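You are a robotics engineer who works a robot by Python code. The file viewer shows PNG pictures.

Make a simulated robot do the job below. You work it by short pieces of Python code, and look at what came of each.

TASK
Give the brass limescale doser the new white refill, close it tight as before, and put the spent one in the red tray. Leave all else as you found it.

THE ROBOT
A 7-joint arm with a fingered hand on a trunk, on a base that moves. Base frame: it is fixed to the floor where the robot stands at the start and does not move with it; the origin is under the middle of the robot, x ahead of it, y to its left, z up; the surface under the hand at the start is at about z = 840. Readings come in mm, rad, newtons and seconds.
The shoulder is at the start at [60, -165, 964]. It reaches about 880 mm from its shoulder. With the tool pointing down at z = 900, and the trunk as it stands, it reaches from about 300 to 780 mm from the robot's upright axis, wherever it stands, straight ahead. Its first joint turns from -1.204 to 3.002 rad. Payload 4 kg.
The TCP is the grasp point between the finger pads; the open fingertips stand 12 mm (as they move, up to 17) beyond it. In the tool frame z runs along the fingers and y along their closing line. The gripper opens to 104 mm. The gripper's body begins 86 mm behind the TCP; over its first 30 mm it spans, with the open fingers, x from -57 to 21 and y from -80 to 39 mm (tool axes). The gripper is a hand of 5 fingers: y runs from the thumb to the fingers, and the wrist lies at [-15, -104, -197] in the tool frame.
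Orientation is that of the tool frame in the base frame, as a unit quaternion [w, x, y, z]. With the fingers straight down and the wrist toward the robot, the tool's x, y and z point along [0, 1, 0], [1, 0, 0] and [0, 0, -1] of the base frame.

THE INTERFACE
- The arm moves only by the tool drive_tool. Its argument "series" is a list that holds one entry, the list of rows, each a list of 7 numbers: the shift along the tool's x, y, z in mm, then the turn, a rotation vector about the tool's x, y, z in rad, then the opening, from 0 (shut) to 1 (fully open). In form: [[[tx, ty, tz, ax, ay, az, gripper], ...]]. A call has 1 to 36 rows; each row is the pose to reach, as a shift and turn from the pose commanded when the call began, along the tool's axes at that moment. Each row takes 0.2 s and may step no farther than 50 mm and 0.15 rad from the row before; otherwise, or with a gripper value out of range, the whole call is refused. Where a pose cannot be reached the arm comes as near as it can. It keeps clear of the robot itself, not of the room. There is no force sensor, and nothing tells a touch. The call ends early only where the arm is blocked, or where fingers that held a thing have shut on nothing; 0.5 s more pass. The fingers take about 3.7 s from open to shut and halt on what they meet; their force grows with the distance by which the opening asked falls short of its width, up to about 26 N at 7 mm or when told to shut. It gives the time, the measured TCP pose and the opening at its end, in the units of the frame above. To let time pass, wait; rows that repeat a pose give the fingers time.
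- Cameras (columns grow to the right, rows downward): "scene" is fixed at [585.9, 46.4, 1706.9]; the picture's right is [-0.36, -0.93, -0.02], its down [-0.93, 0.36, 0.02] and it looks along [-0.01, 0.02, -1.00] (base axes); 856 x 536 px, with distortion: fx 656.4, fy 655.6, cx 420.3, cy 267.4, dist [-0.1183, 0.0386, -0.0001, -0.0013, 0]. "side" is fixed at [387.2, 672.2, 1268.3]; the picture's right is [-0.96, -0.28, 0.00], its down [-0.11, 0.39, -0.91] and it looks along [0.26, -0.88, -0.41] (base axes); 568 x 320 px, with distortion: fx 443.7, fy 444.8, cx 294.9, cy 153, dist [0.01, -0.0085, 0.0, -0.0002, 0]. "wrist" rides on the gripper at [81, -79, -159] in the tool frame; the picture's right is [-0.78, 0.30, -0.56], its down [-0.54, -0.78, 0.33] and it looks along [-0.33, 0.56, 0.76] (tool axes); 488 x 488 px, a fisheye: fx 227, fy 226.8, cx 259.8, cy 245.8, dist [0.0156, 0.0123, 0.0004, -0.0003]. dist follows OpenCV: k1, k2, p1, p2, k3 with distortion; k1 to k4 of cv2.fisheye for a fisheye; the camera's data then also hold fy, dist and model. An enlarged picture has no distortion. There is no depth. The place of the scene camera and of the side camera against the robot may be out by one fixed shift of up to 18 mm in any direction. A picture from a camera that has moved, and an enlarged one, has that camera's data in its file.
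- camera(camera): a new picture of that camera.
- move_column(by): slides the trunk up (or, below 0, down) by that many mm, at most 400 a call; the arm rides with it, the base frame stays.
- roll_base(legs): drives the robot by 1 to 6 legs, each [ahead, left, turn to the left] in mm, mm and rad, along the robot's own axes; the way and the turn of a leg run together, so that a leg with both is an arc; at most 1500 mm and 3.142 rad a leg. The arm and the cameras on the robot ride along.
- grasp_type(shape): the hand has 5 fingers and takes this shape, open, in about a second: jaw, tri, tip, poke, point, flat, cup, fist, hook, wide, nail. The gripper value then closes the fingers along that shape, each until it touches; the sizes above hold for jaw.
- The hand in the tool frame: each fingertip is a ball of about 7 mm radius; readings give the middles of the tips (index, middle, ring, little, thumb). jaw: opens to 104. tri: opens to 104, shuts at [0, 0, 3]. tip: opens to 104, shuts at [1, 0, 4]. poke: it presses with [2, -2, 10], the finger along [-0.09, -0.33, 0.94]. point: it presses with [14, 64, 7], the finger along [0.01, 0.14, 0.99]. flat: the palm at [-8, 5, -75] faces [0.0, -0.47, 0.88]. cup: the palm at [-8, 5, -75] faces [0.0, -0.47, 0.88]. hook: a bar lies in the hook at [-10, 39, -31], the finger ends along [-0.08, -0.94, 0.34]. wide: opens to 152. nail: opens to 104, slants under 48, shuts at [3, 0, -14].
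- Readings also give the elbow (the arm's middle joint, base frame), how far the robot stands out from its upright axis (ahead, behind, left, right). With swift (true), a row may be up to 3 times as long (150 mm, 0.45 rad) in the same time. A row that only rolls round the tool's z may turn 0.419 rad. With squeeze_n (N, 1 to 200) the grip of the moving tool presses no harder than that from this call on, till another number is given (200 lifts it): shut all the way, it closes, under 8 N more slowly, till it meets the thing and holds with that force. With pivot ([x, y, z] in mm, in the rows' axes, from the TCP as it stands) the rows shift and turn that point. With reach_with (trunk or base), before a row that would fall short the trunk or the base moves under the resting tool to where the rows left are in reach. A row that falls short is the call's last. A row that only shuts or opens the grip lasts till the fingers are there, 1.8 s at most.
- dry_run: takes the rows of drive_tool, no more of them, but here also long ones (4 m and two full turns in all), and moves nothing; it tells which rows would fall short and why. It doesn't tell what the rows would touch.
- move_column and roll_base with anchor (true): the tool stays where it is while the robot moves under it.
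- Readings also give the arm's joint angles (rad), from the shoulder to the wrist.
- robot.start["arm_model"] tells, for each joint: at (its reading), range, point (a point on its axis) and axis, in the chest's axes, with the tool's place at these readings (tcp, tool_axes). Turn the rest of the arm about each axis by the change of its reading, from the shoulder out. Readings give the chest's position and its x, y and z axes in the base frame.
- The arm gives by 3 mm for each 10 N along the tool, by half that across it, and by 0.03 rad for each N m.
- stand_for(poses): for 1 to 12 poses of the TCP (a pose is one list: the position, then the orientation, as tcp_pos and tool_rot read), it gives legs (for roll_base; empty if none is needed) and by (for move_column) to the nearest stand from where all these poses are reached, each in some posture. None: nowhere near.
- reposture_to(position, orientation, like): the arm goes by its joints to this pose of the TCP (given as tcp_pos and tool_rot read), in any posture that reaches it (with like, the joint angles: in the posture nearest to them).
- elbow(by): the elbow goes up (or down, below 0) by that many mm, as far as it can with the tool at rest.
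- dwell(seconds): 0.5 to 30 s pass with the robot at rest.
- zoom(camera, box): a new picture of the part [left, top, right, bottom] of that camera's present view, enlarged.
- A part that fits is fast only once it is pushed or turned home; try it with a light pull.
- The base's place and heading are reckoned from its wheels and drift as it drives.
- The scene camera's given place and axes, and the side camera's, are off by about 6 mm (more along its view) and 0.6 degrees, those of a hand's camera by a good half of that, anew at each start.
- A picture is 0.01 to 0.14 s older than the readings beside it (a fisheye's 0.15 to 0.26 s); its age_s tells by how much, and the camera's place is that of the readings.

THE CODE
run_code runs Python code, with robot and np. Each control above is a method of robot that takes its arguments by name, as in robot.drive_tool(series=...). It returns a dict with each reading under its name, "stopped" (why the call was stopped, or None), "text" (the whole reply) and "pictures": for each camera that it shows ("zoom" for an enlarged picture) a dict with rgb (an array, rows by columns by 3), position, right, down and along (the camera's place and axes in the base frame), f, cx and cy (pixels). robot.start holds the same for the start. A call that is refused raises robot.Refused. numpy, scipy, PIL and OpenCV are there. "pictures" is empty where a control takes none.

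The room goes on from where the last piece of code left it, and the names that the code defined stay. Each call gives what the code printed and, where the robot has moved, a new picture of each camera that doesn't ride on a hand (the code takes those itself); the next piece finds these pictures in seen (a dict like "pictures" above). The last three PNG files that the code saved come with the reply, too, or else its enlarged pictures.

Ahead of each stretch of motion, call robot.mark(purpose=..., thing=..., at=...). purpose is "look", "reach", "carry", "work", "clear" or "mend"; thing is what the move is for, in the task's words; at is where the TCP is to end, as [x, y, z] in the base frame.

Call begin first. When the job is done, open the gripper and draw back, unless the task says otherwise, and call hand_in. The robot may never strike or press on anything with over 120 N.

Request:
begin()

```text
The code runs in /workdir/runs/start0.
time_s: 0.0
tcp_pos: [493.5, -172.1, 1021.7]
tool_rot: [-0.001, 0.708, 0.706, 0.0]
width: 103.8
shape: jaw
fingertips: [[5.9, 58.2, 2.7], [-10.6, 58.8, 4.2], [-28.2, 58.2, -0.3], [-42.7, 57.4, -19.5], [-0.2, -58.3, 1.4]]
joint angles: [1.695, 0.829, -0.859, 1.906, 1.323, -1.963, 0.902]
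elbow: [298.0, -403.8, 1007.3]
trunk travel left (down, up): [-459.0, 451.0]
robot x, y, heading: [-2.2, 0.1, 0.003]
stands out: [569.0, 240.0, 240.0, 488.0]
chest position: [1.3, -2.6, 963.7]
chest axes: [[1.0, 0.0, -0.0024], [0.0, 1.0, 0.0028], [0.0024, -0.0028, 1.0]]
at 0 s; pictures: scene, side
```

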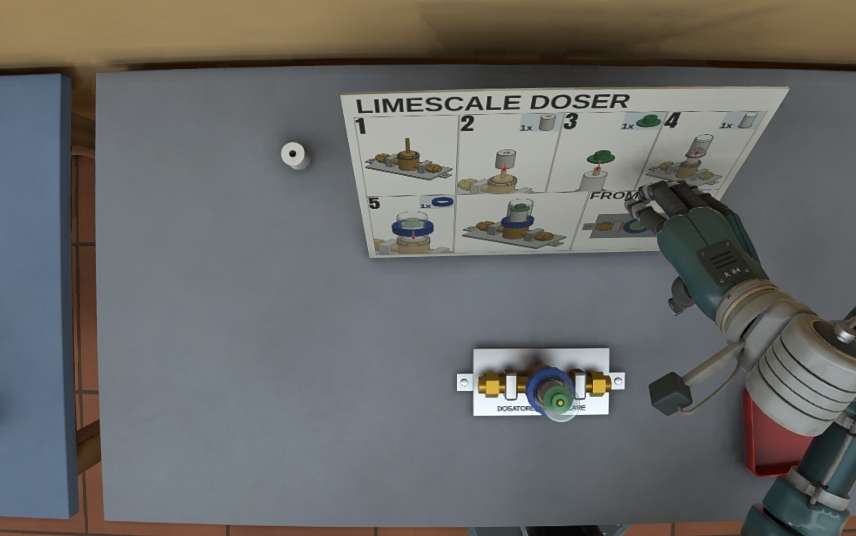

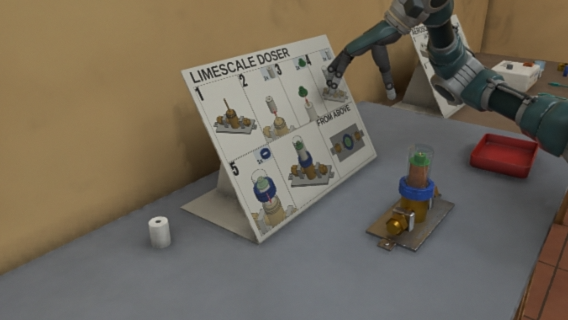

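```python
print(robot.start.keys())
print(robot.start['arm_model'])
from PIL import Image
def z(cam, box, name):
    r=robot.zoom(camera=cam, box=box)
    p=r['pictures']['zoom']
    Image.fromarray(p['rgb']).save(name)
    print(name,p['rgb'].shape,{k:v for k,v in p.items() if k!='rgb'})
    return p
a=z('scene',[340,80,570,270],'a.png')
b=z('scene',[540,80,790,270],'b.png')
c=z('side',[350,130,480,260],'c.png')
```

```text
dict_keys(['stopped', 'text', 'time_s', 'tcp_pos', 'tool_rot', 'width', 'shape', 'fingertips', 'joint angles', 'elbow', 'trunk travel left (down, up)', 'robot x, y, heading', 'stands out', 'chest position', 'chest axes', 'pictures', 'arm_model'])
{'at': [1.69384, 0.82903, -0.85835, 1.90555, 1.32366, -1.96402, 0.90164], 'range': [[-1.15192, 2.96706], [-0.40143, 2.56563], [-2.56563, 2.56563], [0.03491, 2.51327], [-2.86234, 2.86234], [-2.00713, 2.00713], [-3.00197, 3.00197]], 'point': [[57.7, -92.3, 0.3], [57.7, -162.3, 0.5], [126.1, -237.5, 9.3], [295.0, -402.6, 44.3], [333.9, -338.8, 117.1], [382.9, -180.6, 258.2], [416.2, -180.8, 214.4]], 'axis': [[0.0, -1.0, 0.0028], [0.1252, -0.0028, -0.9921], [0.6703, -0.737, 0.0866], [-0.5728, -0.4397, 0.6918], [0.2254, 0.7269, 0.6487], [0.624, -0.619, 0.4769], [0.6048, -0.004, -0.7964]], 'slides': [False, False, False, False, False, False, False], 'tcp': [488.1, -166.5, 61.3], 'tool_axes': [[0.0012, 1.0, -0.0041], [1.0, -0.0011, 0.0037], [0.0037, -0.0041, -1.0]]}
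a.png (537, 856, 3) {'position': array([ 585.9,   46.4, 1706.9]), 'right': array([-0.362 , -0.932 , -0.0179]), 'down': array([-0.9321,  0.3617,  0.0179]), 'along': array([-0.0102,  0.0231, -0.9997]), 'f': 1822.4, 'cx': 329.0, 'cy': 529.2, 'age_s': 0.084}
b.png (537, 856, 3) {'position': array([ 585.9,   46.4, 1706.9]), 'right': array([-0.362 , -0.932 , -0.0179]), 'down': array([-0.9321,  0.3617,  0.0179]), 'along': array([-0.0102,  0.0231, -0.9997]), 'f': 1767.2, 'cx': -256.1, 'cy': 529.2, 'age_s': 0.084}
c.png (319, 568, 3) {'position': array([ 387.2,  672.2, 1268.3]), 'right': array([-0.9596, -0.2812,  0.    ]), 'down': array([-0.1147,  0.3915, -0.913 ]), 'along': array([ 0.2568, -0.8762, -0.4079]), 'f': 1092.7, 'cx': -11.6, 'cy': 56.4, 'age_s': 0.089}
at 0 s; pictures: a.png, b.png, c.png
```

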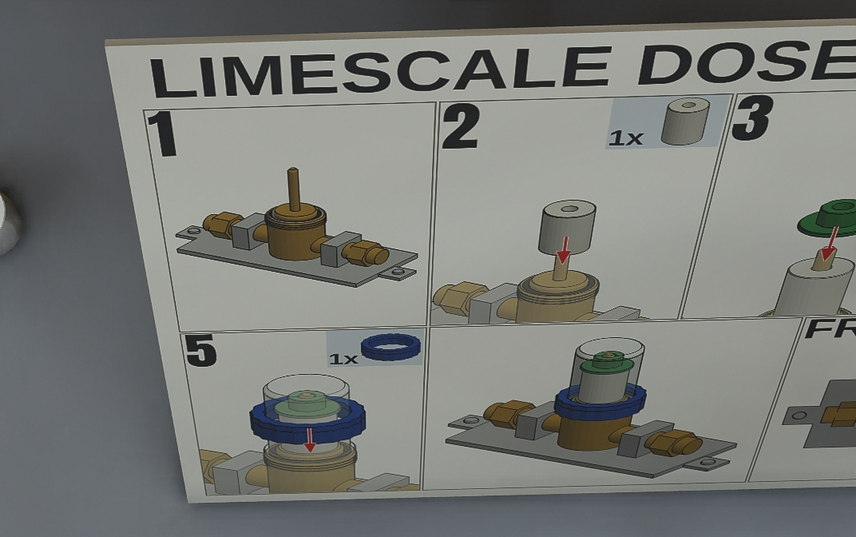

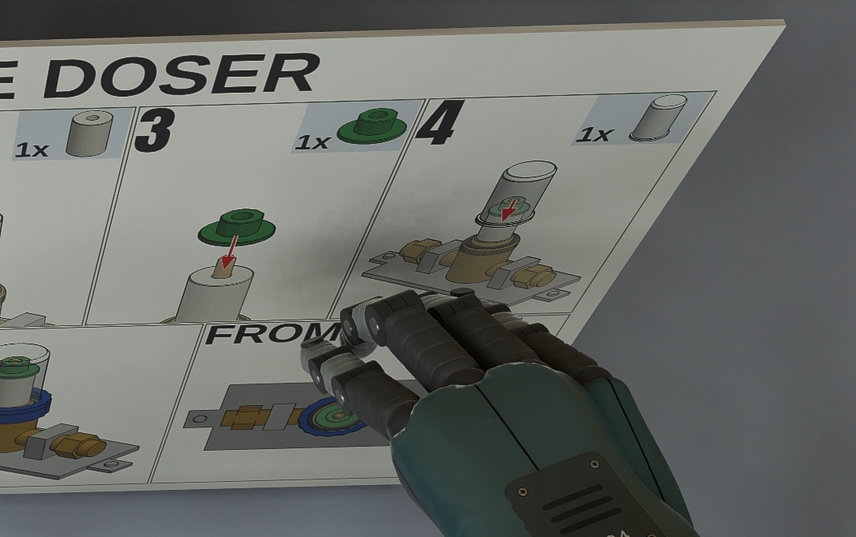

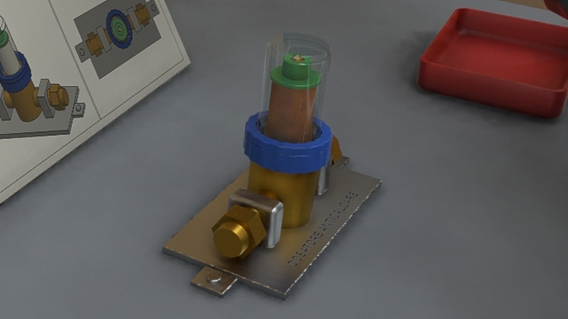

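```python
a=z('scene',[500,355,610,430],'a.png')
b=z('side',[375,140,465,215],'b.png')
c=z('scene',[250,125,340,185],'c.png')
```

```text
a.png (537, 856, 3) {'position': array([ 585.9,   46.4, 1706.9]), 'right': array([-0.362 , -0.932 , -0.0179]), 'down': array([-0.9321,  0.3617,  0.0179]), 'along': array([-0.0102,  0.0231, -0.9997]), 'f': 4535.3, 'cx': -516.3, 'cy': -608.6, 'age_s': 0.084}
b.png (319, 568, 3) {'position': array([ 387.2,  672.2, 1268.3]), 'right': array([-0.9596, -0.2812,  0.    ]), 'down': array([-0.1147,  0.3915, -0.913 ]), 'along': array([ 0.2568, -0.8762, -0.4079]), 'f': 1894.4, 'cx': -250.0, 'cy': 55.1, 'age_s': 0.089}
c.png (537, 856, 3) {'position': array([ 585.9,   46.4, 1706.9]), 'right': array([-0.362 , -0.932 , -0.0179]), 'down': array([-0.9321,  0.3617,  0.0179]), 'along': array([-0.0102,  0.0231, -0.9997]), 'f': 5712.5, 'cx': 1528.5, 'cy': 1256.5, 'age_s': 0.084}
at 0 s; pictures: a.png, b.png, c.png
```

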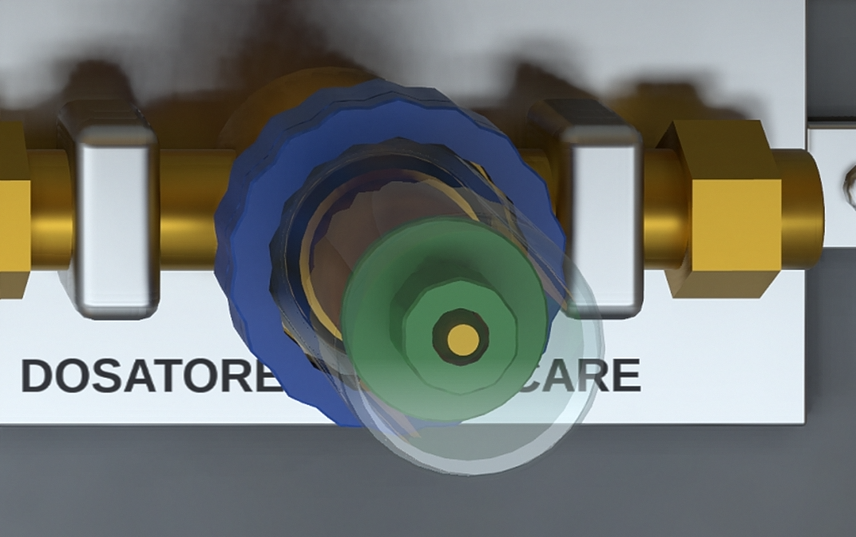

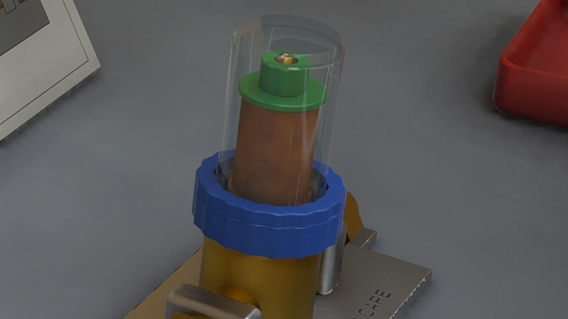

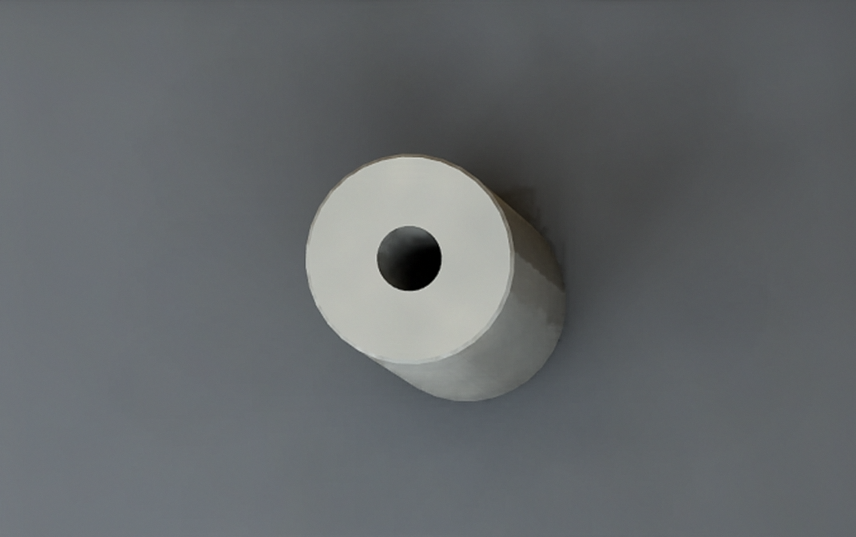

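```python
d=z('scene',[560,105,690,195],'d.png')
e=z('scene',[365,190,475,260],'e.png')
f=z('side',[120,205,200,258],'f.png')
```

```text
d.png (537, 856, 3) {'position': array([ 585.9,   46.4, 1706.9]), 'right': array([-0.362 , -0.932 , -0.0179]), 'down': array([-0.9321,  0.3617,  0.0179]), 'along': array([-0.0102,  0.0231, -0.9997]), 'f': 3739.4, 'cx': -763.9, 'cy': 952.5, 'age_s': 0.084}
e.png (537, 856, 3) {'position': array([ 585.9,   46.4, 1706.9]), 'right': array([-0.362 , -0.932 , -0.0179]), 'down': array([-0.9321,  0.3617,  0.0179]), 'along': array([-0.0102,  0.0231, -0.9997]), 'f': 5015.3, 'cx': 429.9, 'cy': 593.3, 'age_s': 0.084}
f.png (319, 568, 3) {'position': array([ 387.2,  672.2, 1268.3]), 'right': array([-0.9596, -0.2812,  0.    ]), 'down': array([-0.1147,  0.3915, -0.913 ]), 'along': array([ 0.2568, -0.8762, -0.4079]), 'f': 2680.4, 'cx': 1097.6, 'cy': -313.1, 'age_s': 0.089}
at 0 s; pictures: d.png, e.png, f.png
```

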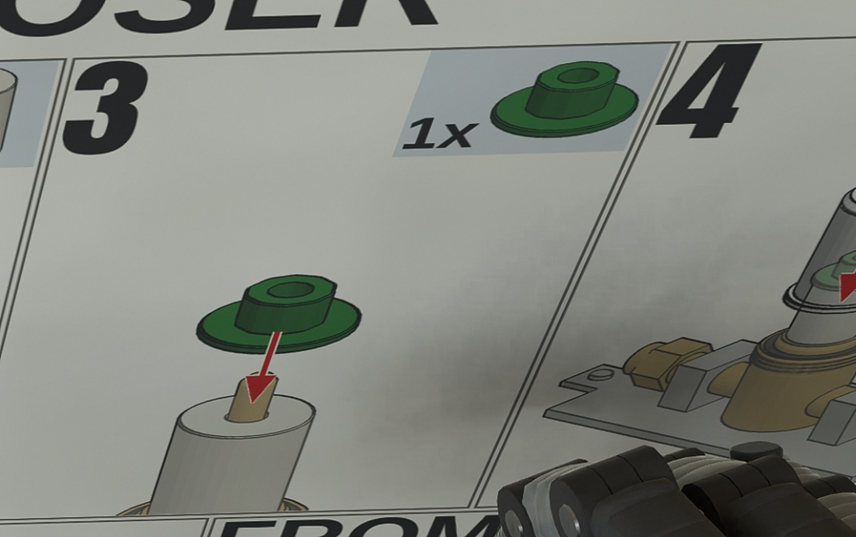

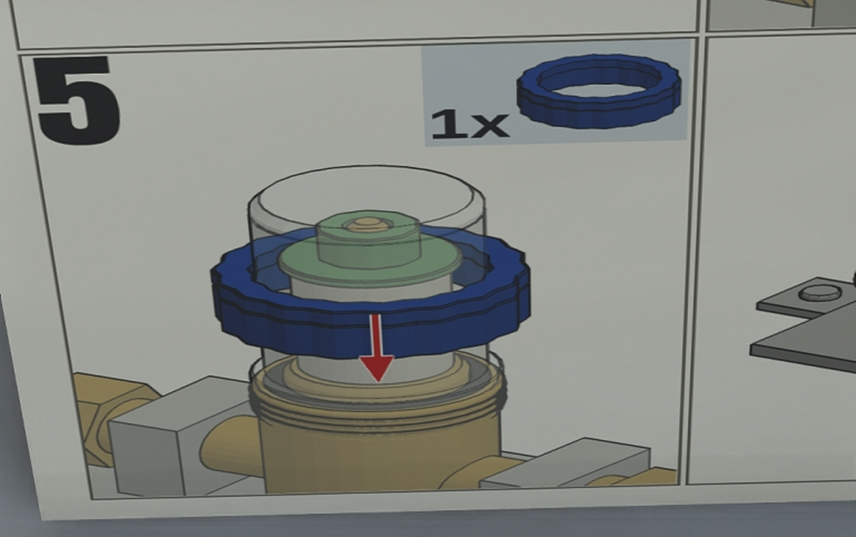

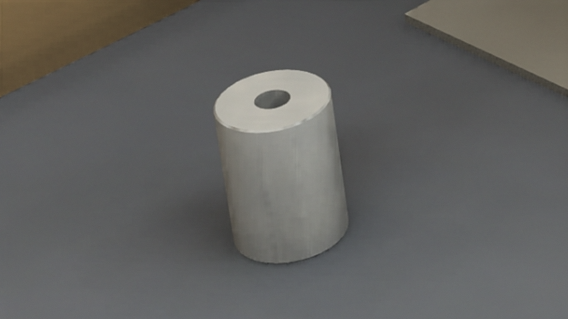

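```python
import cv2
from scipy.spatial.transform import Rotation as Rot
def ray(p,u,v):
    R=np.array([p['right'],p['down'],p['along']],float).T
    if 'dist' in p and p.get('dist') is not None and np.any(np.array(p['dist'])!=0):
        K=np.array([[p['f'],0,p['cx']],[0,p.get('fy',p['f']),p['cy']],[0,0,1.]])
        pt=np.array([[[u,v]]],float)
        if 'fish' in str(p.get('model','')):
            n=cv2.fisheye.undistortPoints(pt,K,np.array(p['dist'],float))[0,0]
        else:
            n=cv2.undistortPoints(pt,K,np.array(p['dist'],float))[0,0]
    else:
        n=[(u-p['cx'])/p['f'],(v-p['cy'])/p['f']]
    d=R@np.array([n[0],n[1],1.]); return np.array(p['position'],float),d/np.linalg.norm(d)
def proj(p,X):
    X=np.atleast_2d(np.array(X,float))
    R=np.array([p['right'],p['down'],p['along']],float)
    Y=(X-np.array(p['position']))@R.T
    if 'dist' in p and p.get('dist') is not None and np.any(np.array(p['dist'])!=0):
        K=np.array([[p['f'],0,p['cx']],[0,p.get('fy',p['f']),p['cy']],[0,0,1.]])
        if 'fish' in str(p.get('model','')):
            return cv2.fisheye.projectPoints(Y[None],np.zeros(3),np.zeros(3),K,np.array(p['dist'],float))[0][0]
        return cv2.projectPoints(Y,np.zeros(3),np.zeros(3),K,np.array(p['dist'],float))[0][:,0]
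    return np.c_[p['cx']+p['f']*Y[:,0]/Y[:,2],p['cy']+p['f']*Y[:,1]/Y[:,2]]
def tri(*rays):
    A=np.zeros((3,3));B=np.zeros(3)
    for o,d in rays:
        M=np.eye(3)-np.outer(d,d);A+=M;B+=M@o
    X=np.linalg.solve(A,B)
    return X,[float(np.linalg.norm(np.cross(X-o,d))) for o,d in rays]
def onz(p,u,v,zz):
    o,d=ray(p,u,v);return o+d*(zz-o[2])/d[2]
np.set_printoptions(precision=2,suppress=True,linewidth=150)
print('rod',tri(ray(a,463,339),ray(b,286,56)))
print('refill top',tri(ray(c,409,258),ray(f,272,99)))
S=robot.start['pictures']['scene'];D=robot.start['pictures']['side']
print({k:v for k,v in S.items() if k!='rgb'})
print('plate corner',tri(ray(S,473.5,415.5),ray(D,414,251)))
print('board corner',tri(ray(S,370,258),ray(D,260,243)))
print('board top corner',tri(ray(S,341,95),ray(D,181,69)))
print('board top R',tri(ray(S,788,87),ray(D,326,35)))
w=robot.camera(camera='wrist')['pictures']['wrist']
print({k:v for k,v in w.items() if k!='rgb'})
Image.fromarray(w['rgb']).resize((976,976),Image.LANCZOS).save('w.png')
g=z('side',[310,0,480,130],'g.png')
h=z('scene',[610,160,780,330],'h.png')
```

```text
rod (array([376.57, -29.39, 968.43]), [0.21560452893631157, 0.21560452893622517])
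refill top (array([766.25, 161.77, 884.32]), [4.093227423855052, 4.093227423855022])
{'position': array([ 585.9,   46.4, 1706.9]), 'right': array([-0.36, -0.93, -0.02]), 'down': array([-0.93,  0.36,  0.02]), 'along': array([-0.01,  0.02, -1.  ]), 'f': 656.4, 'cx': 420.3, 'cy': 267.4, 'fy': 655.6, 'dist': array([-0.12,  0.04, -0.  , -0.  ,  0.  ]), 'model': 'radial', 'age_s': 0.084}
plate corner (array([368.89,  71.71, 845.98]), [0.4249319388778523, 0.4249319388780066])
board corner (array([609.7 , 122.32, 847.25]), [2.9886171670595747, 2.9886171670595165])
board top corner (array([ 751.2 ,   69.21, 1106.92]), [3.3536696100885908, 3.3536696100885575])
board top R (array([ 610.41, -328.87, 1101.82]), [2.8737759260993245, 2.8737759260993605])
{'position': array([ 413.6,  -91.8, 1181.6]), 'right': array([ 0.29, -0.78,  0.56]), 'down': array([-0.78, -0.53, -0.33]), 'along': array([ 0.56, -0.33, -0.76]), 'f': 227.0, 'cx': 259.8, 'cy': 245.8, 'fy': 226.8, 'dist': array([ 0.02,  0.01,  0.  , -0.  ]), 'model': 'fisheye', 'age_s': 0.194}
g.png (319, 568, 3) {'position': array([ 387.2,  672.2, 1268.3]), 'right': array([-0.96, -0.28,  0.  ]), 'down': array([-0.11,  0.39, -0.91]), 'along': array([ 0.26, -0.88, -0.41]), 'f': 1092.7, 'cx': 37.6, 'cy': 375.5, 'age_s': 0.089}
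h.png (537, 856, 3) {'position': array([ 585.9,   46.4, 1706.9]), 'right': array([-0.36, -0.93, -0.02]), 'down': array([-0.93,  0.36,  0.02]), 'along': array([-0.01,  0.02, -1.  ]), 'f': 1991.7, 'cx': -431.1, 'cy': 339.0, 'age_s': 0.084}
at 0 s; pictures: w.png, g.png, h.png
```

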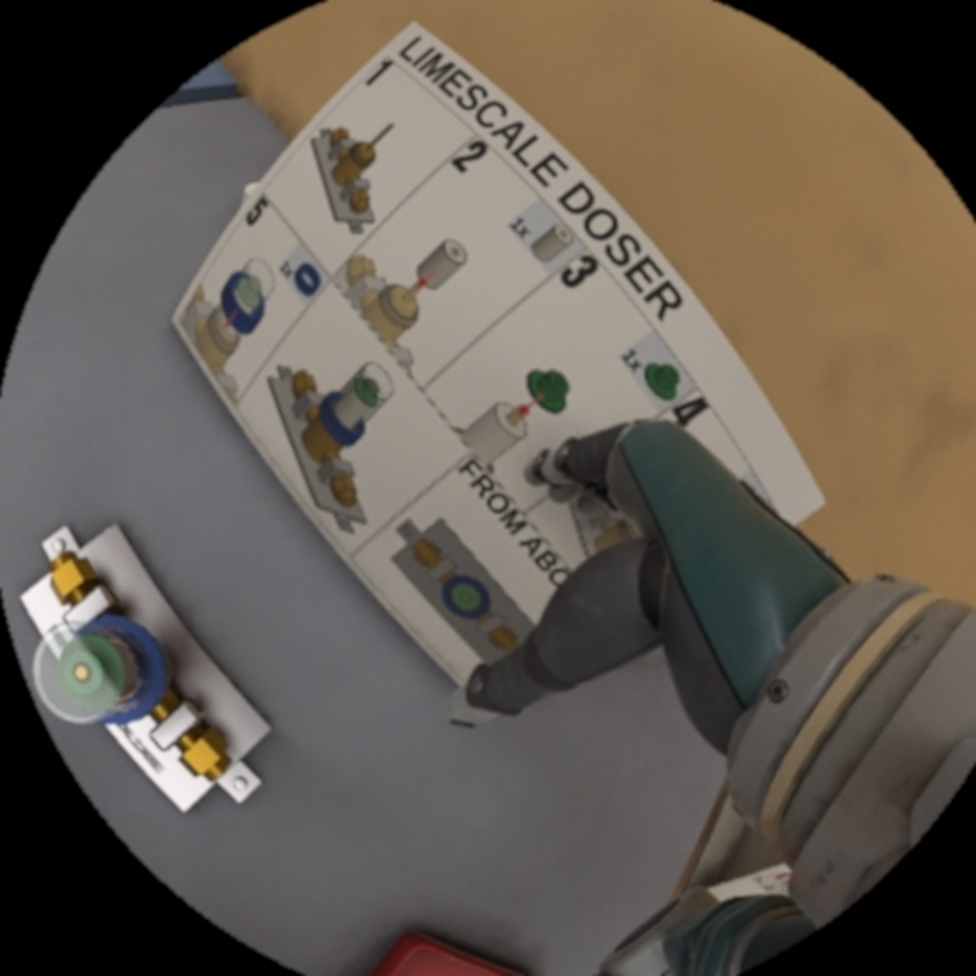

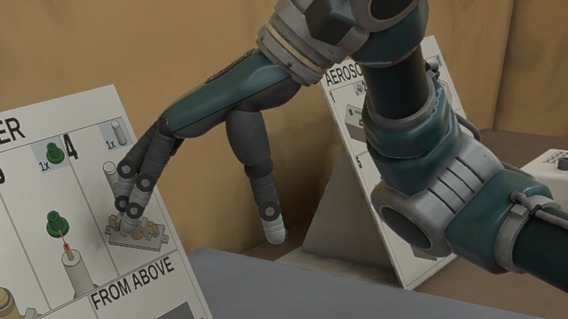

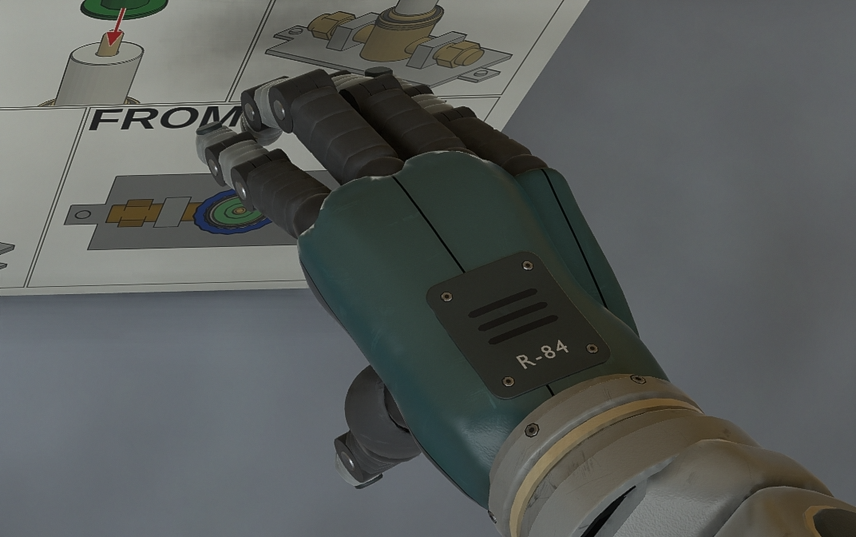

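```python
w1=z('wrist',[0,255,150,410],'w1.png')
s1=z('scene',[450,335,635,430],'s1.png')
d1=z('side',[360,170,465,255],'d1.png')
Image.fromarray(w1['rgb']).resize((976,976),Image.LANCZOS).save('w1.png')
Image.fromarray(d1['rgb']).resize((1136,638),Image.LANCZOS).save('d1.png')
```

```text
w1.png (488, 488, 3) {'position': array([ 413.6,  -91.8, 1181.6]), 'right': array([ 0.29, -0.78,  0.56]), 'down': array([-0.78, -0.53, -0.33]), 'along': array([ 0.56, -0.33, -0.76]), 'f': 232.3, 'cx': 497.9, 'cy': -10.3, 'age_s': 0.194}
s1.png (537, 856, 3) {'position': array([ 585.9,   46.4, 1706.9]), 'right': array([-0.36, -0.93, -0.02]), 'down': array([-0.93,  0.36,  0.02]), 'along': array([-0.01,  0.02, -1.  ]), 'f': 2963.3, 'cx': -134.3, 'cy': -260.1, 'age_s': 0.084}
d1.png (319, 568, 3) {'position': array([ 387.2,  672.2, 1268.3]), 'right': array([-0.96, -0.28,  0.  ]), 'down': array([-0.11,  0.39, -0.91]), 'along': array([ 0.26, -0.88, -0.41]), 'f': 1671.0, 'cx': -158.7, 'cy': -64.0, 'age_s': 0.089}
at 0 s; pictures: s1.png, w1.png, d1.png
```

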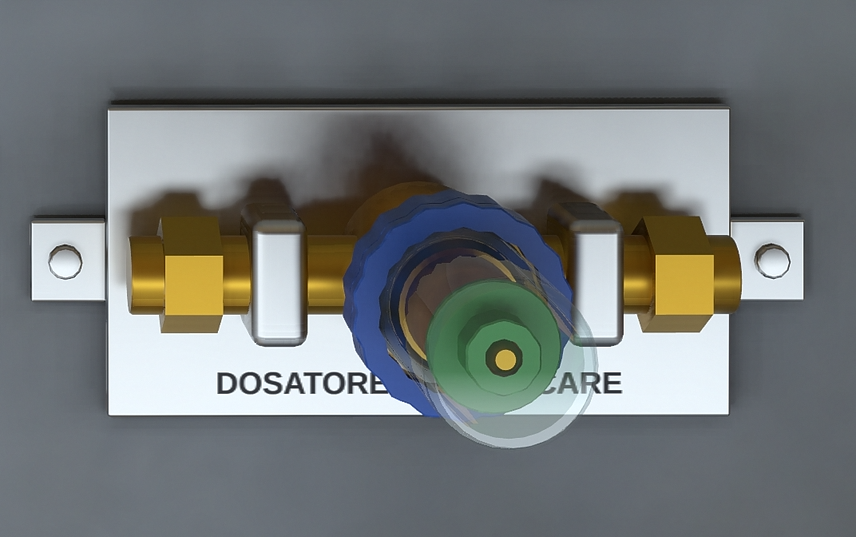

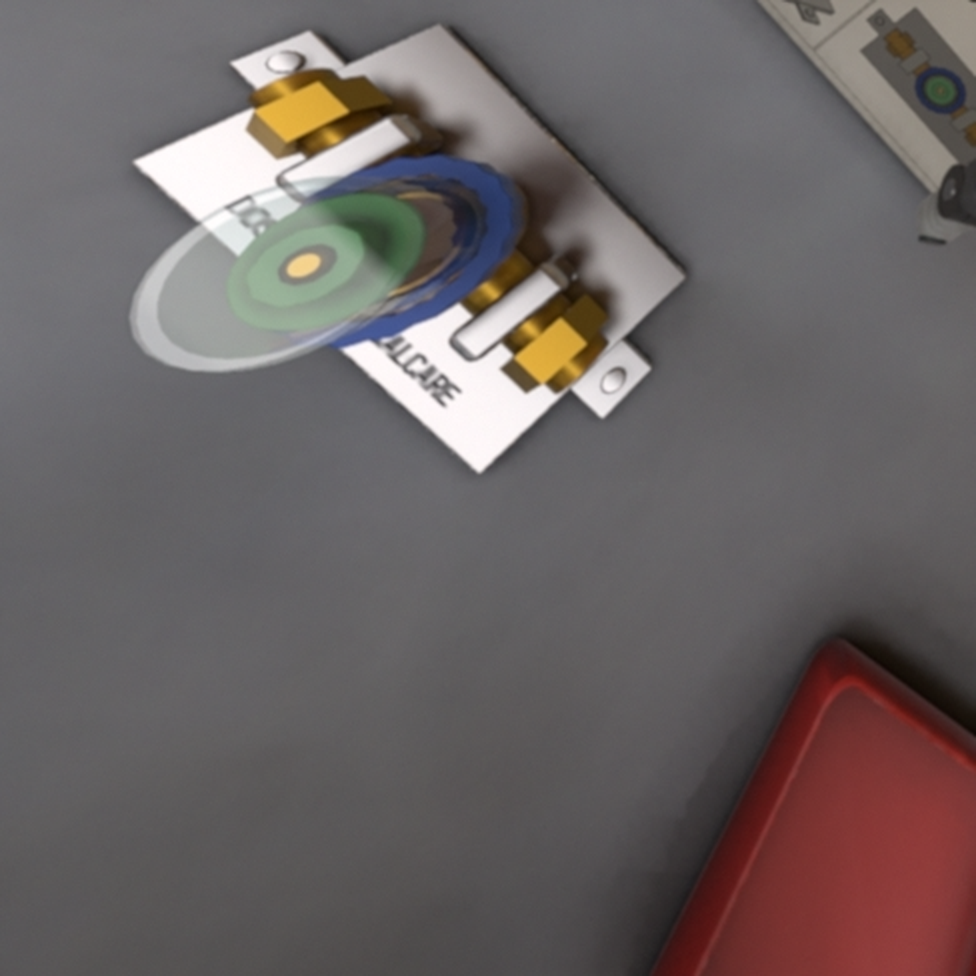

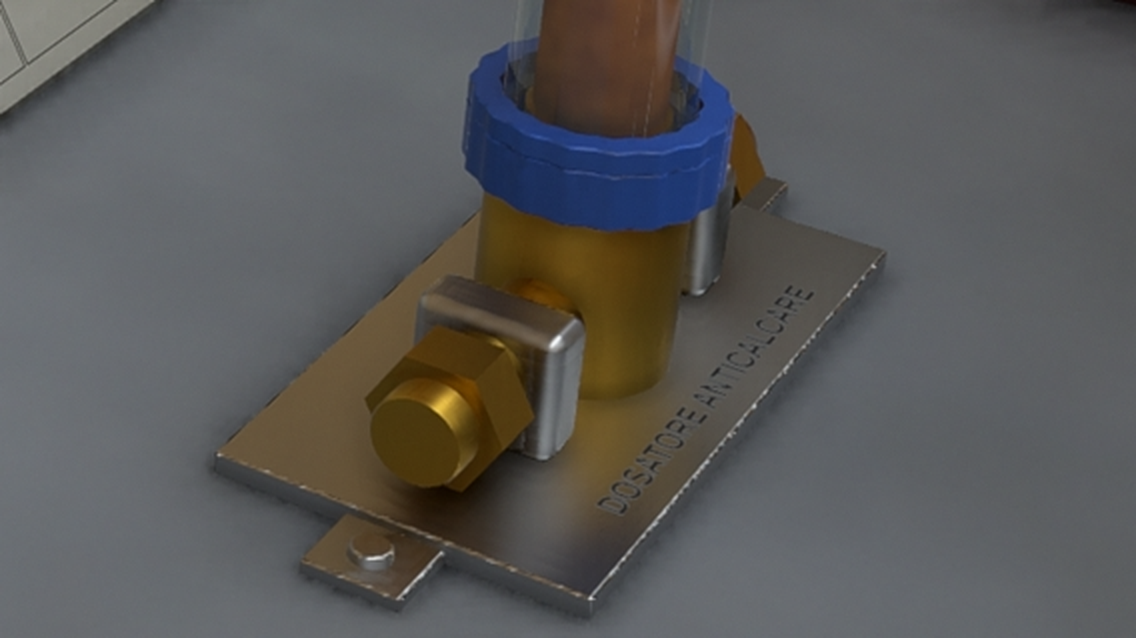

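```python
from scipy.optimize import least_squares
def meta(p): return {k:v for k,v in p.items() if k!='rgb'}
def camname(p):
    pos=np.array(p['position'])
    if np.linalg.norm(pos-[585.9,46.4,1706.9])<1: return 'scene'
    if np.linalg.norm(pos-[387.2,672.2,1268.3])<1: return 'side'
    return 'wrist'
CAL=np.zeros(21)
def fix(p,cal=None):
    cal=CAL if cal is None else cal
    n=camname(p);q=meta(p)
    R=np.array([p['right'],p['down'],p['along']],float).T
    i={'scene':3,'side':9,'wrist':15}[n]
    pos=np.array(p['position'],float)+R@cal[i:i+3]
    if n!='wrist': pos=pos+cal[:3]
    R=R@Rot.from_rotvec(cal[i+3:i+6]*1e-3).as_matrix()
    q['position']=pos;q['right'],q['down'],q['along']=R.T
    return q
def half(u,v): return ((u+.5)/2-.5,(v+.5)/2-.5)
OBS=[('P1',s1,(108,108)),('P1',w1,half(440,26)),('P1',d1,half(217,453)),
('P2',s1,(108.5,415)),('P2',w1,half(133,161)),('P2',d1,half(592,597)),
('P3',s1,(729,414)),('P3',w1,half(480,473)),('P3',d1,half(886,251)),
('P4',s1,(729,108)),('P4',w1,half(686,275)),
('rod',a,(463,339)),('rod',w1,half(303,265)),('rod',b,(286,56)),
('ref',c,(409,258)),('ref',f,(272,99)),
('B1',S,(370,258)),('B1',D,(260,242)),('B1',w,half(174,318)),
('B2',S,(341,95)),('B2',D,(182,70)),('B2',w,half(414,22)),
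('B3',S,(788,88)),('B3',D,(326,35)),('B3',w,half(825,501)),
('thumb0',g,(276,234))]
def Rq(q): return Rot.from_quat([q[1],q[2],q[3],q[0]]).as_matrix()
st=robot.start
KNOWN={'thumb0':(np.array(st['tcp_pos'])+Rq(st['tool_rot'])@np.array(st['fingertips'][4]),1.5)}
def bundle():
    global CAL,PT
    names=sorted(set(o[0] for o in OBS))
    X0=[]
    for n in names:
        X0.append(KNOWN[n][0] if n in KNOWN else tri(*[ray(fix(o[1]),*o[2]) for o in OBS if o[0]==n])[0])
    sig=np.array([9,9,9, 3,3,5,6,6,6, 3,3,5,6,6,6, 2,2,3,3.5,3.5,3.5])
    def res(x,v=False):
        cal=x[:21];P=dict(zip(names,x[21:].reshape(-1,3)))
        r=list(cal/sig)
        for n,p,uv in OBS:
            o,d=ray(fix(p,cal),*uv);e=np.cross(P[n]-o,d)
            s=1.2 if 'dist' in p else 0.4
            if v: print(n,camname(p),round(np.linalg.norm(e),2),end='; ')
            r+=list(e/s)
        for n,(X,s) in KNOWN.items():
            if n in P: r+=list((P[n]-X)/s)
        m=(P['P1']+P['P2']+P['P3']+P['P4'])/4
        r+=[(P[k][2]-m[2])/0.2 for k in ['P1','P2','P3','P4']]
        r+=list((P['rod'][:2]-m[:2])/0.3)
        r+=[(m[2]-844)/3]
        return np.array(r)
    s=least_squares(res,np.r_[CAL,np.ravel(X0)])
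    res(s.x,True)
    CAL=s.x[:21];PT=dict(zip(names,s.x[21:].reshape(-1,3)))
    cov=np.linalg.inv(s.jac.T@s.jac);sd=np.sqrt(np.diag(cov))[21:].reshape(-1,3)
    print('\ncost',s.cost,'CAL',CAL)
    for n,e in zip(names,sd): print(n,PT[n],e)
bundle()
print(proj(fix(g),KNOWN['thumb0'][0]),proj(fix(h),KNOWN['thumb0'][0]),proj(fix(w),KNOWN['thumb0'][0])*2)
tips=np.array(st['tcp_pos'])+np.array(st['fingertips'])@Rq(st['tool_rot']).T
print(proj(fix(g),tips),proj(fix(h),tips),proj(fix(w),tips)*2)
```

```text
P1 scene 0.41; P1 wrist 0.66; P1 side 0.35; P2 scene 0.02; P2 wrist 0.33; P2 side 0.29; P3 scene 0.11; P3 wrist 0.05; P3 side 0.21; P4 scene 0.21; P4 wrist 0.28; rod scene 0.29; rod wrist 0.2; rod side 0.16; ref scene 0.04; ref side 0.04; B1 scene 0.92; B1 side 1.15; B1 wrist 1.94; B2 scene 0.5; B2 side 0.46; B2 wrist 0.36; B3 scene 0.62; B3 side 0.73; B3 wrist 0.21; thumb0 side 0.05; 
cost 9.642784517924214 CAL [-5.86  0.29 -4.23  1.39  0.77  6.24 -0.17  4.21  2.61 -0.85 -1.31 -4.04  1.58 -0.14  0.63  1.33 -1.05 -1.22  1.48 -0.86 -0.75]
B1 [604.61 118.15 844.64] [1.95 2.69 2.22]
B2 [ 743.88   66.8  1102.95] [2.47 2.63 1.79]
B3 [ 602.15 -324.77 1102.33] [1.94 3.05 1.78]
P1 [443.96  35.76 843.47] [1.45 2.32 1.8 ]
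P2 [361.54  68.   843.6 ] [1.55 2.39 1.81]
P3 [297.27 -98.64 843.6 ] [1.65 2.21 1.81]
P4 [ 379.95 -130.25  843.57] [1.45 2.21 1.81]
ref [760.29 158.57 879.68] [2.51 2.86 1.97]
rod [370.51 -31.29 966.05] [1.43 2.18 1.48]
thumb0 [ 434.85 -171.98 1019.77] [1.28 1.48 1.22]
[[275.54 233.01]] [[351.14 463.43]] [[462.87 701.34]]
[[128.29 225.16]
 [131.76 221.5 ]
 [137.03 210.72]
 [142.31 184.02]
 [275.54 233.01]] [[209.55 148.73]
 [253.23 129.74]
 [307.39 111.21]
 [370.98  91.59]
 [351.14 463.43]] [[534.08 467.85]
 [557.19 485.81]
 [587.23 501.95]
 [632.21 506.16]
 [462.87 701.34]]
at 0 s; pictures: none, as the robot has not moved
```

```python
AX=PT['rod'][:2].copy()
def circ(xy,zz,r,n=90):
    t=np.linspace(0,2*np.pi,n);return np.c_[xy[0]+r*np.cos(t),xy[1]+r*np.sin(t),np.full(n,zz)]
def overlay(p,curves,name,sc=2,pts=None,gain=1):
    im=cv2.resize(np.clip(p['rgb']*float(gain),0,255).astype(np.uint8),None,fx=sc,fy=sc,interpolation=cv2.INTER_CUBIC)
    q=fix(p)
    for cv in curves:
        for u,v in (proj(q,cv)+.5)*sc-.5:
            cv2.circle(im,(int(round(u)),int(round(v))),1,(255,255,0),-1)
    if pts is not None:
        for u,v in (proj(q,pts)+.5)*sc-.5:
            cv2.circle(im,(int(round(u)),int(round(v))),3,(255,0,0),-1)
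    Image.fromarray(im).save(name)
def fitcirc(obs,xy=None,z0=900,r0=20,zfix=None,xy0=None):
    def res(x):
        cxy=xy if xy is not None else x[2:4]
        zz=x[0] if zfix is None else zfix
        return [np.linalg.norm(onz(fix(p),u,v,zz)[:2]-cxy)-x[1] for p,pts in obs for u,v in pts]
    s=least_squares(res,[z0,r0]+([] if xy is not None else list(AX if xy0 is None else xy0)));return s.x,np.array(s.fun)
print('ring top',fitcirc([(a,[(228,270),(398,101),(566,250),(280,395),(272,155)]),(d1,[half(600,151),half(470,85),half(735,110),half(520,135)])]))
print('ring bot',fitcirc([(d1,[half(600,230),half(463,160),half(680,224),half(520,210)])],AX))
print('cup top',fitcirc([(a,[(470,476),(604,345),(567,440),(380,440)]),(b,[(290,14),(232,38),(344,48)])],z0=980))
print('flange top',fitcirc([(a,[(343,320),(447,216),(549,320),(447,421)]),(b,[(238,85),(326,93),(282,107)])],z0=955))
print('knob top',fitcirc([(a,[(403,335),(460,280),(518,335),(460,394)]),(b,[(261,58),(310,62),(285,70)])],z0=965))
print('ref top',fitcirc([(c,[(305,258),(409,154),(514,258),(409,363)]),(f,[(214,108),(331,92),(272,132),(272,70)])],z0=880,xy0=[760,158]))
print('ref bot',fitcirc([(c,[(466,401),(566,300),(536,372)]),(f,[(236,245),(349,225),(285,263)])],z0=840,xy0=[760,158]))
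print('ref hole',fitcirc([(c,[(377,258),(441,258),(409,226),(409,291)])],zfix=879.7,xy0=[760,158]))
print('rod',fitcirc([(a,[(447,339),(479,339),(463,324),(463,355)])],zfix=966))
print('green hole',fitcirc([(a,[(432,336),(489,336),(460,308),(460,365)])],zfix=964))
print('ring hole',fitcirc([(a,[(269,270),(398,141),(305,182),(300,350)])],zfix=910))
for uv in [(745,468),(757,477),(742,395)]: print('tray',onz(fix(S),*uv,865))
for uv in [(486,134),(540,142),(529,168),(471,153)]: print('tray',onz(fix(D),*uv,865))
for uv in [(104,521),(740,528),(96,73),(850,70)]: print('table',onz(fix(S),*uv,840))
```

```text
ring top (array([911.5 ,  29.33, 370.47, -30.89]), array([-0.34, -0.34,  0.25,  0.49, -0.32, -0.98,  0.1 , -0.17,  1.31]))
ring bot (array([892.11,  29.24]), array([ 0.11,  0.01,  0.04, -0.16]))
cup top (array([974.6 ,  21.71, 371.59, -31.63]), array([-0.47, -0.69, -0.05, -0.46,  0.45,  0.13,  1.09]))
flange top (array([951.5 ,  16.87, 370.44, -31.64]), array([-0.04, -0.08,  0.09,  0.19,  0.06, -0.23,  0.01]))
knob top (array([963.89,   9.28, 370.33, -31.44]), array([-0.1 , -0.21,  0.09,  0.16,  0.24, -0.19,  0.02]))
ref top (array([879.29,  15.08, 760.22, 158.56]), array([-0.07, -0.15, -0.12, -0.21, -0.23, -0.15,  0.47,  0.46]))
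ref bot (array([837.93,  14.81, 760.15, 158.52]), array([ 0.01, -0.01, -0.14,  0.  ,  0.14, -0.  ]))
ref hole (array([900.  ,   4.61, 760.19, 158.58]), array([-0.02, -0.02,  0.02,  0.02]))
rod (array([900.  ,   2.54, 370.2 , -31.47]), array([ 0.03,  0.03, -0.03, -0.03]))
green hole (array([900.  ,   4.61, 370.23, -31.48]), array([-0.02, -0.02,  0.02,  0.02]))
ring hole (array([900.  ,  22.15, 369.83, -31.33]), array([ 0.14,  0.05, -0.13, -0.06]))
tray [ 166.4  -240.58  865.  ]
tray [ 148.31 -251.95  865.  ]
tray [ 260.27 -269.03  865.  ]
tray [ 216.45 -432.78  865.  ]
tray [  99.73 -413.47  865.  ]
tray [ 149.68 -253.54  865.  ]
tray [ 259.39 -300.8   865.  ]
table [400.91 596.38 840.  ]
table [  76.6  -215.43  840.  ]
table [974.24 375.21 840.  ]
table [ 605.89 -582.61  840.  ]
at 0 s; pictures: none, as the robot has not moved
```

```python
g2=z('side',[320,5,420,105],'g2.png')
T0=np.array(st['tcp_pos']);R0=Rq(st['tool_rot'])
def tool2w(P,T=T0,R=R0): return T+np.atleast_2d(P)@R.T
cv_=[tool2w(circ([0,0],-70,21.5)),tool2w(circ([0,0],-6,29.5)),tool2w(circ([0,0],13,29.5))]
overlay(g2,cv_,'g2.png',3,pts=np.r_[tips,tool2w([[-8,5,-75],[0,0,0],[-15,-104,-197]])])
w2=z('wrist',[200,190,400,390],'w2.png')
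overlay(w2,cv_,'w2.png',2,pts=np.r_[tips,tool2w([[-8,5,-75],[0,0,0]])],gain=1.5)
overlay(h,cv_,'h.png',1,pts=np.r_[tips,tool2w([[-8,5,-75],[0,0,0]])],gain=1.5)
```

```text
g2.png (319, 568, 3) {'position': array([ 387.2,  672.2, 1268.3]), 'right': array([-0.96, -0.28,  0.  ]), 'down': array([-0.11,  0.39, -0.91]), 'along': array([ 0.26, -0.88, -0.41]), 'f': 1421.6, 'cx': 43.4, 'cy': 472.3, 'age_s': 0.089}
w2.png (488, 488, 3) {'position': array([ 413.6,  -91.8, 1181.6]), 'right': array([ 0.29, -0.78,  0.56]), 'down': array([-0.78, -0.53, -0.33]), 'along': array([ 0.56, -0.33, -0.76]), 'f': 429.5, 'cx': 133.2, 'cy': 122.8, 'age_s': 0.194}
at 0 s; pictures: g2.png, w2.png, h.png
```

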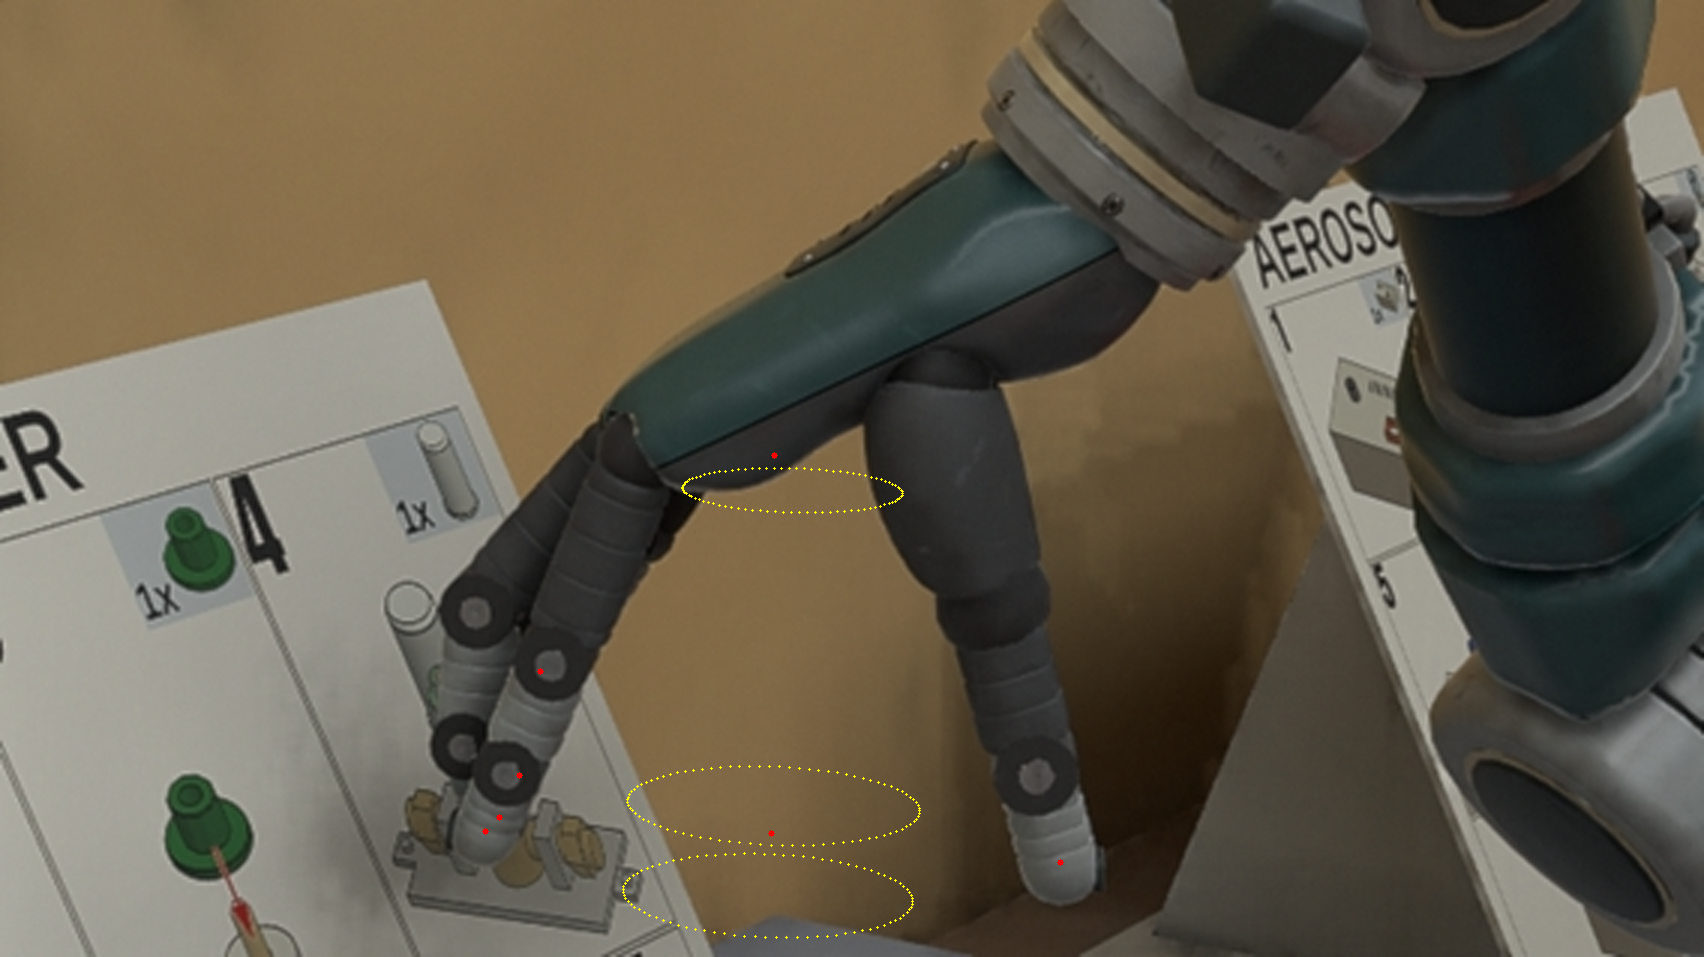

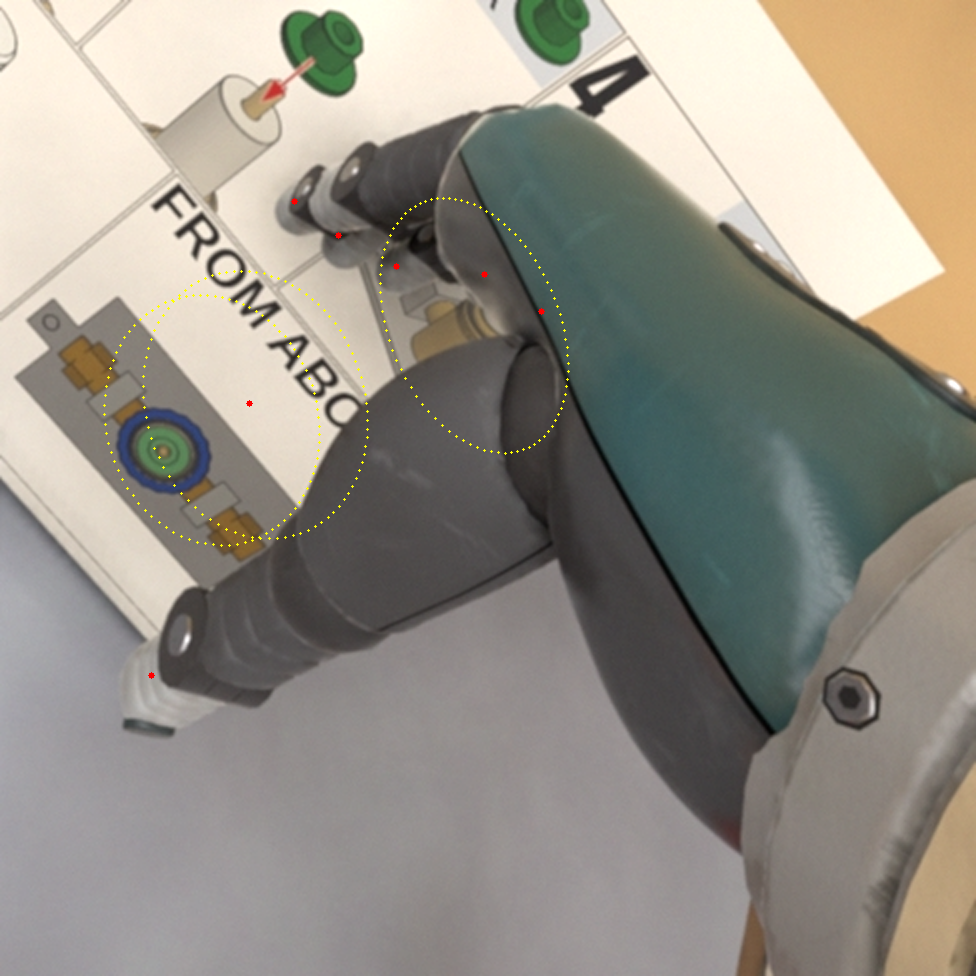

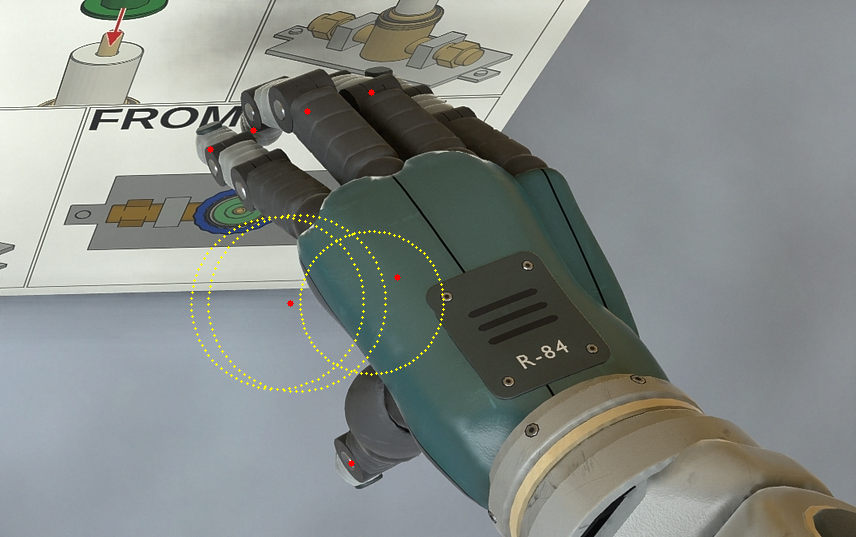

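```python
AM=robot.start['arm_model']
q_at=np.array(AM['at']);JP=np.array(AM['point']);JA=np.array(AM['axis']);JA/=np.linalg.norm(JA,axis=1)[:,None];JR=np.array(AM['range'])
def rodr(a,t):
    K=np.array([[0,-a[2],a[1]],[a[2],0,-a[0]],[-a[1],a[0],0]]);return np.eye(3)+np.sin(t)*K+(1-np.cos(t))*K@K
def fk(q):
    R=np.eye(3);t=np.zeros(3);P=[];A=[]
    for i in range(7):
        P.append(R@JP[i]+t);A.append(R@JA[i])
        Ri=rodr(JA[i],q[i]-q_at[i]);t=R@(JP[i]-Ri@JP[i])+t;R=R@Ri
    return R@np.array(AM['tcp'])+t,R@np.array(AM['tool_axes']).T,np.array(P),np.array(A)
RD=np.array([[0,1,0],[1,0,0],[0,0,-1.]]).T
def ori(psi,th=0,ph=0):
    return Rot.from_euler('z',psi,degrees=True).as_matrix()@RD@Rot.from_euler('x',ph,degrees=True).as_matrix()@Rot.from_euler('y',th,degrees=True).as_matrix()
def ik(p,R,q0,it=60):
    q=np.array(q0,float);mid=JR.mean(1);hw=(JR[:,1]-JR[:,0])/2
    for k in range(it):
        t,Rt,P,A=fk(q)
        e=np.r_[(p-t)/300,Rot.from_matrix(R@Rt.T).as_rotvec()]
        J=np.r_[np.cross(A,t-P).T/300,A.T]
        Ji=J.T@np.linalg.inv(J@J.T+1e-3*np.eye(6))
        dq=Ji@e
        if k<it-10: dq+=(np.eye(7)-Ji@J)@(-0.3*((q-mid)/hw)**7)
        q=np.clip(q+dq*min(1,0.3/(np.abs(dq).max()+1e-9)),JR[:,0],JR[:,1])
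    return q,np.linalg.norm(e)
CP=T0.copy();CR=R0.copy()
def rows_for(poses,P=None,R=None):
    P=CP if P is None else P;R=CR if R is None else R
    return [[*map(float,R.T@(np.array(p)-P)),*map(float,Rot.from_matrix(R.T@Rm).as_rotvec()),float(gv)] for p,Rm,gv in poses]
import time
t=time.time()
r=robot.dry_run(series=[rows_for([([370,-31,902],ori(ps,42),1) for ps in range(0,140,10)])]);print(r,time.time()-t)
r=robot.dry_run(series=[rows_for([([370,-31,902],ori(ps,42),1) for ps in range(0,-140,-10)])]);print(r['text'])
r=robot.dry_run(series=[rows_for([([760,158,868],ori(-15),1)])]);print(r['text'])
def quat(R):
    x=Rot.from_matrix(R).as_quat();return [float(x[3]),float(x[0]),float(x[1]),float(x[2])]
print(robot.stand_for(poses=[[760,158,868]+quat(ori(-20)),[370,-31,940]+quat(ori(0)),[180,-340,880]+quat(ori(-30))])['text'])
k=z('scene',[430,436,690,536],'k.png')
```

```text
{'stopped': None, 'text': 'would fall short: row 1, 2 (row 1: joint 4 at its end (1 is at the shoulder); short by 29.0 mm and 0.087 rad; another posture of the arm reaches the last pose; with reach_with the robot looks for a place from which the rows are in reach)\nfingertips at the last pose, as now bent (base frame): [[326.0, 10.0, 905.0], [335.0, 18.0, 893.0], [346.0, 28.0, 884.0], [366.0, 42.0, 888.0], [405.0, -76.0, 902.0]]', 'would fall short': 'row 1, 2 (row 1: joint 4 at its end (1 is at the shoulder); short by 29.0 mm and 0.087 rad; another posture of the arm reaches the last pose; with reach_with the robot looks for a place from which the rows are in reach)', 'fingertips at the last pose, as now bent (base frame)': [[326.0, 10.0, 905.0], [335.0, 18.0, 893.0], [346.0, 28.0, 884.0], [366.0, 42.0, 888.0], [405.0, -76.0, 902.0]], 'pictures': {}} 0.33034515380859375
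would fall short: row 1, 2, 3, 4, 5, 6, 7, 8, 9, 10, 11, 12, 13, 14 (row 1: joint 4 at its end (1 is at the shoulder); short by 29.0 mm and 0.087 rad; another posture of the arm reaches the last pose; with reach_with the robot looks for a place from which the rows are in reach)
fingertips at the last pose, as now bent (base frame): [[336.0, -79.0, 905.0], [326.0, -72.0, 893.0], [315.0, -62.0, 884.0], [298.0, -45.0, 888.0], [407.0, 14.0, 901.0]]
would fall short: row 1 (row 1: joint 2 at its end (1 is at the shoulder); short by 33.0 mm and 0.017 rad; no clear posture reaches the last pose from here; it does with the base 100.0 mm ahead and 0.0 to the left; it does with the tool turned by [0.262, -0.454, 0.0] rad about the base axes; with reach_with the robot looks for a place from which the rows are in reach)
fingertips at the last pose, as now bent (base frame): [[816.0, 150.0, 866.0], [812.0, 133.0, 865.0], [808.0, 117.0, 869.0], [802.0, 103.0, 888.0], [701.0, 174.0, 867.0]]
legs: [[75.0, 300.0, 0.0]]
by: 0.0
k.png (537, 856, 3) {'position': array([ 585.9,   46.4, 1706.9]), 'right': array([-0.36, -0.93, -0.02]), 'down': array([-0.93,  0.36,  0.02]), 'along': array([-0.01,  0.02, -1.  ]), 'f': 2071.7, 'cx': -31.0, 'cy': -391.0, 'age_s': 0.084}
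at 0 s; pictures: scene, side, k.png
```

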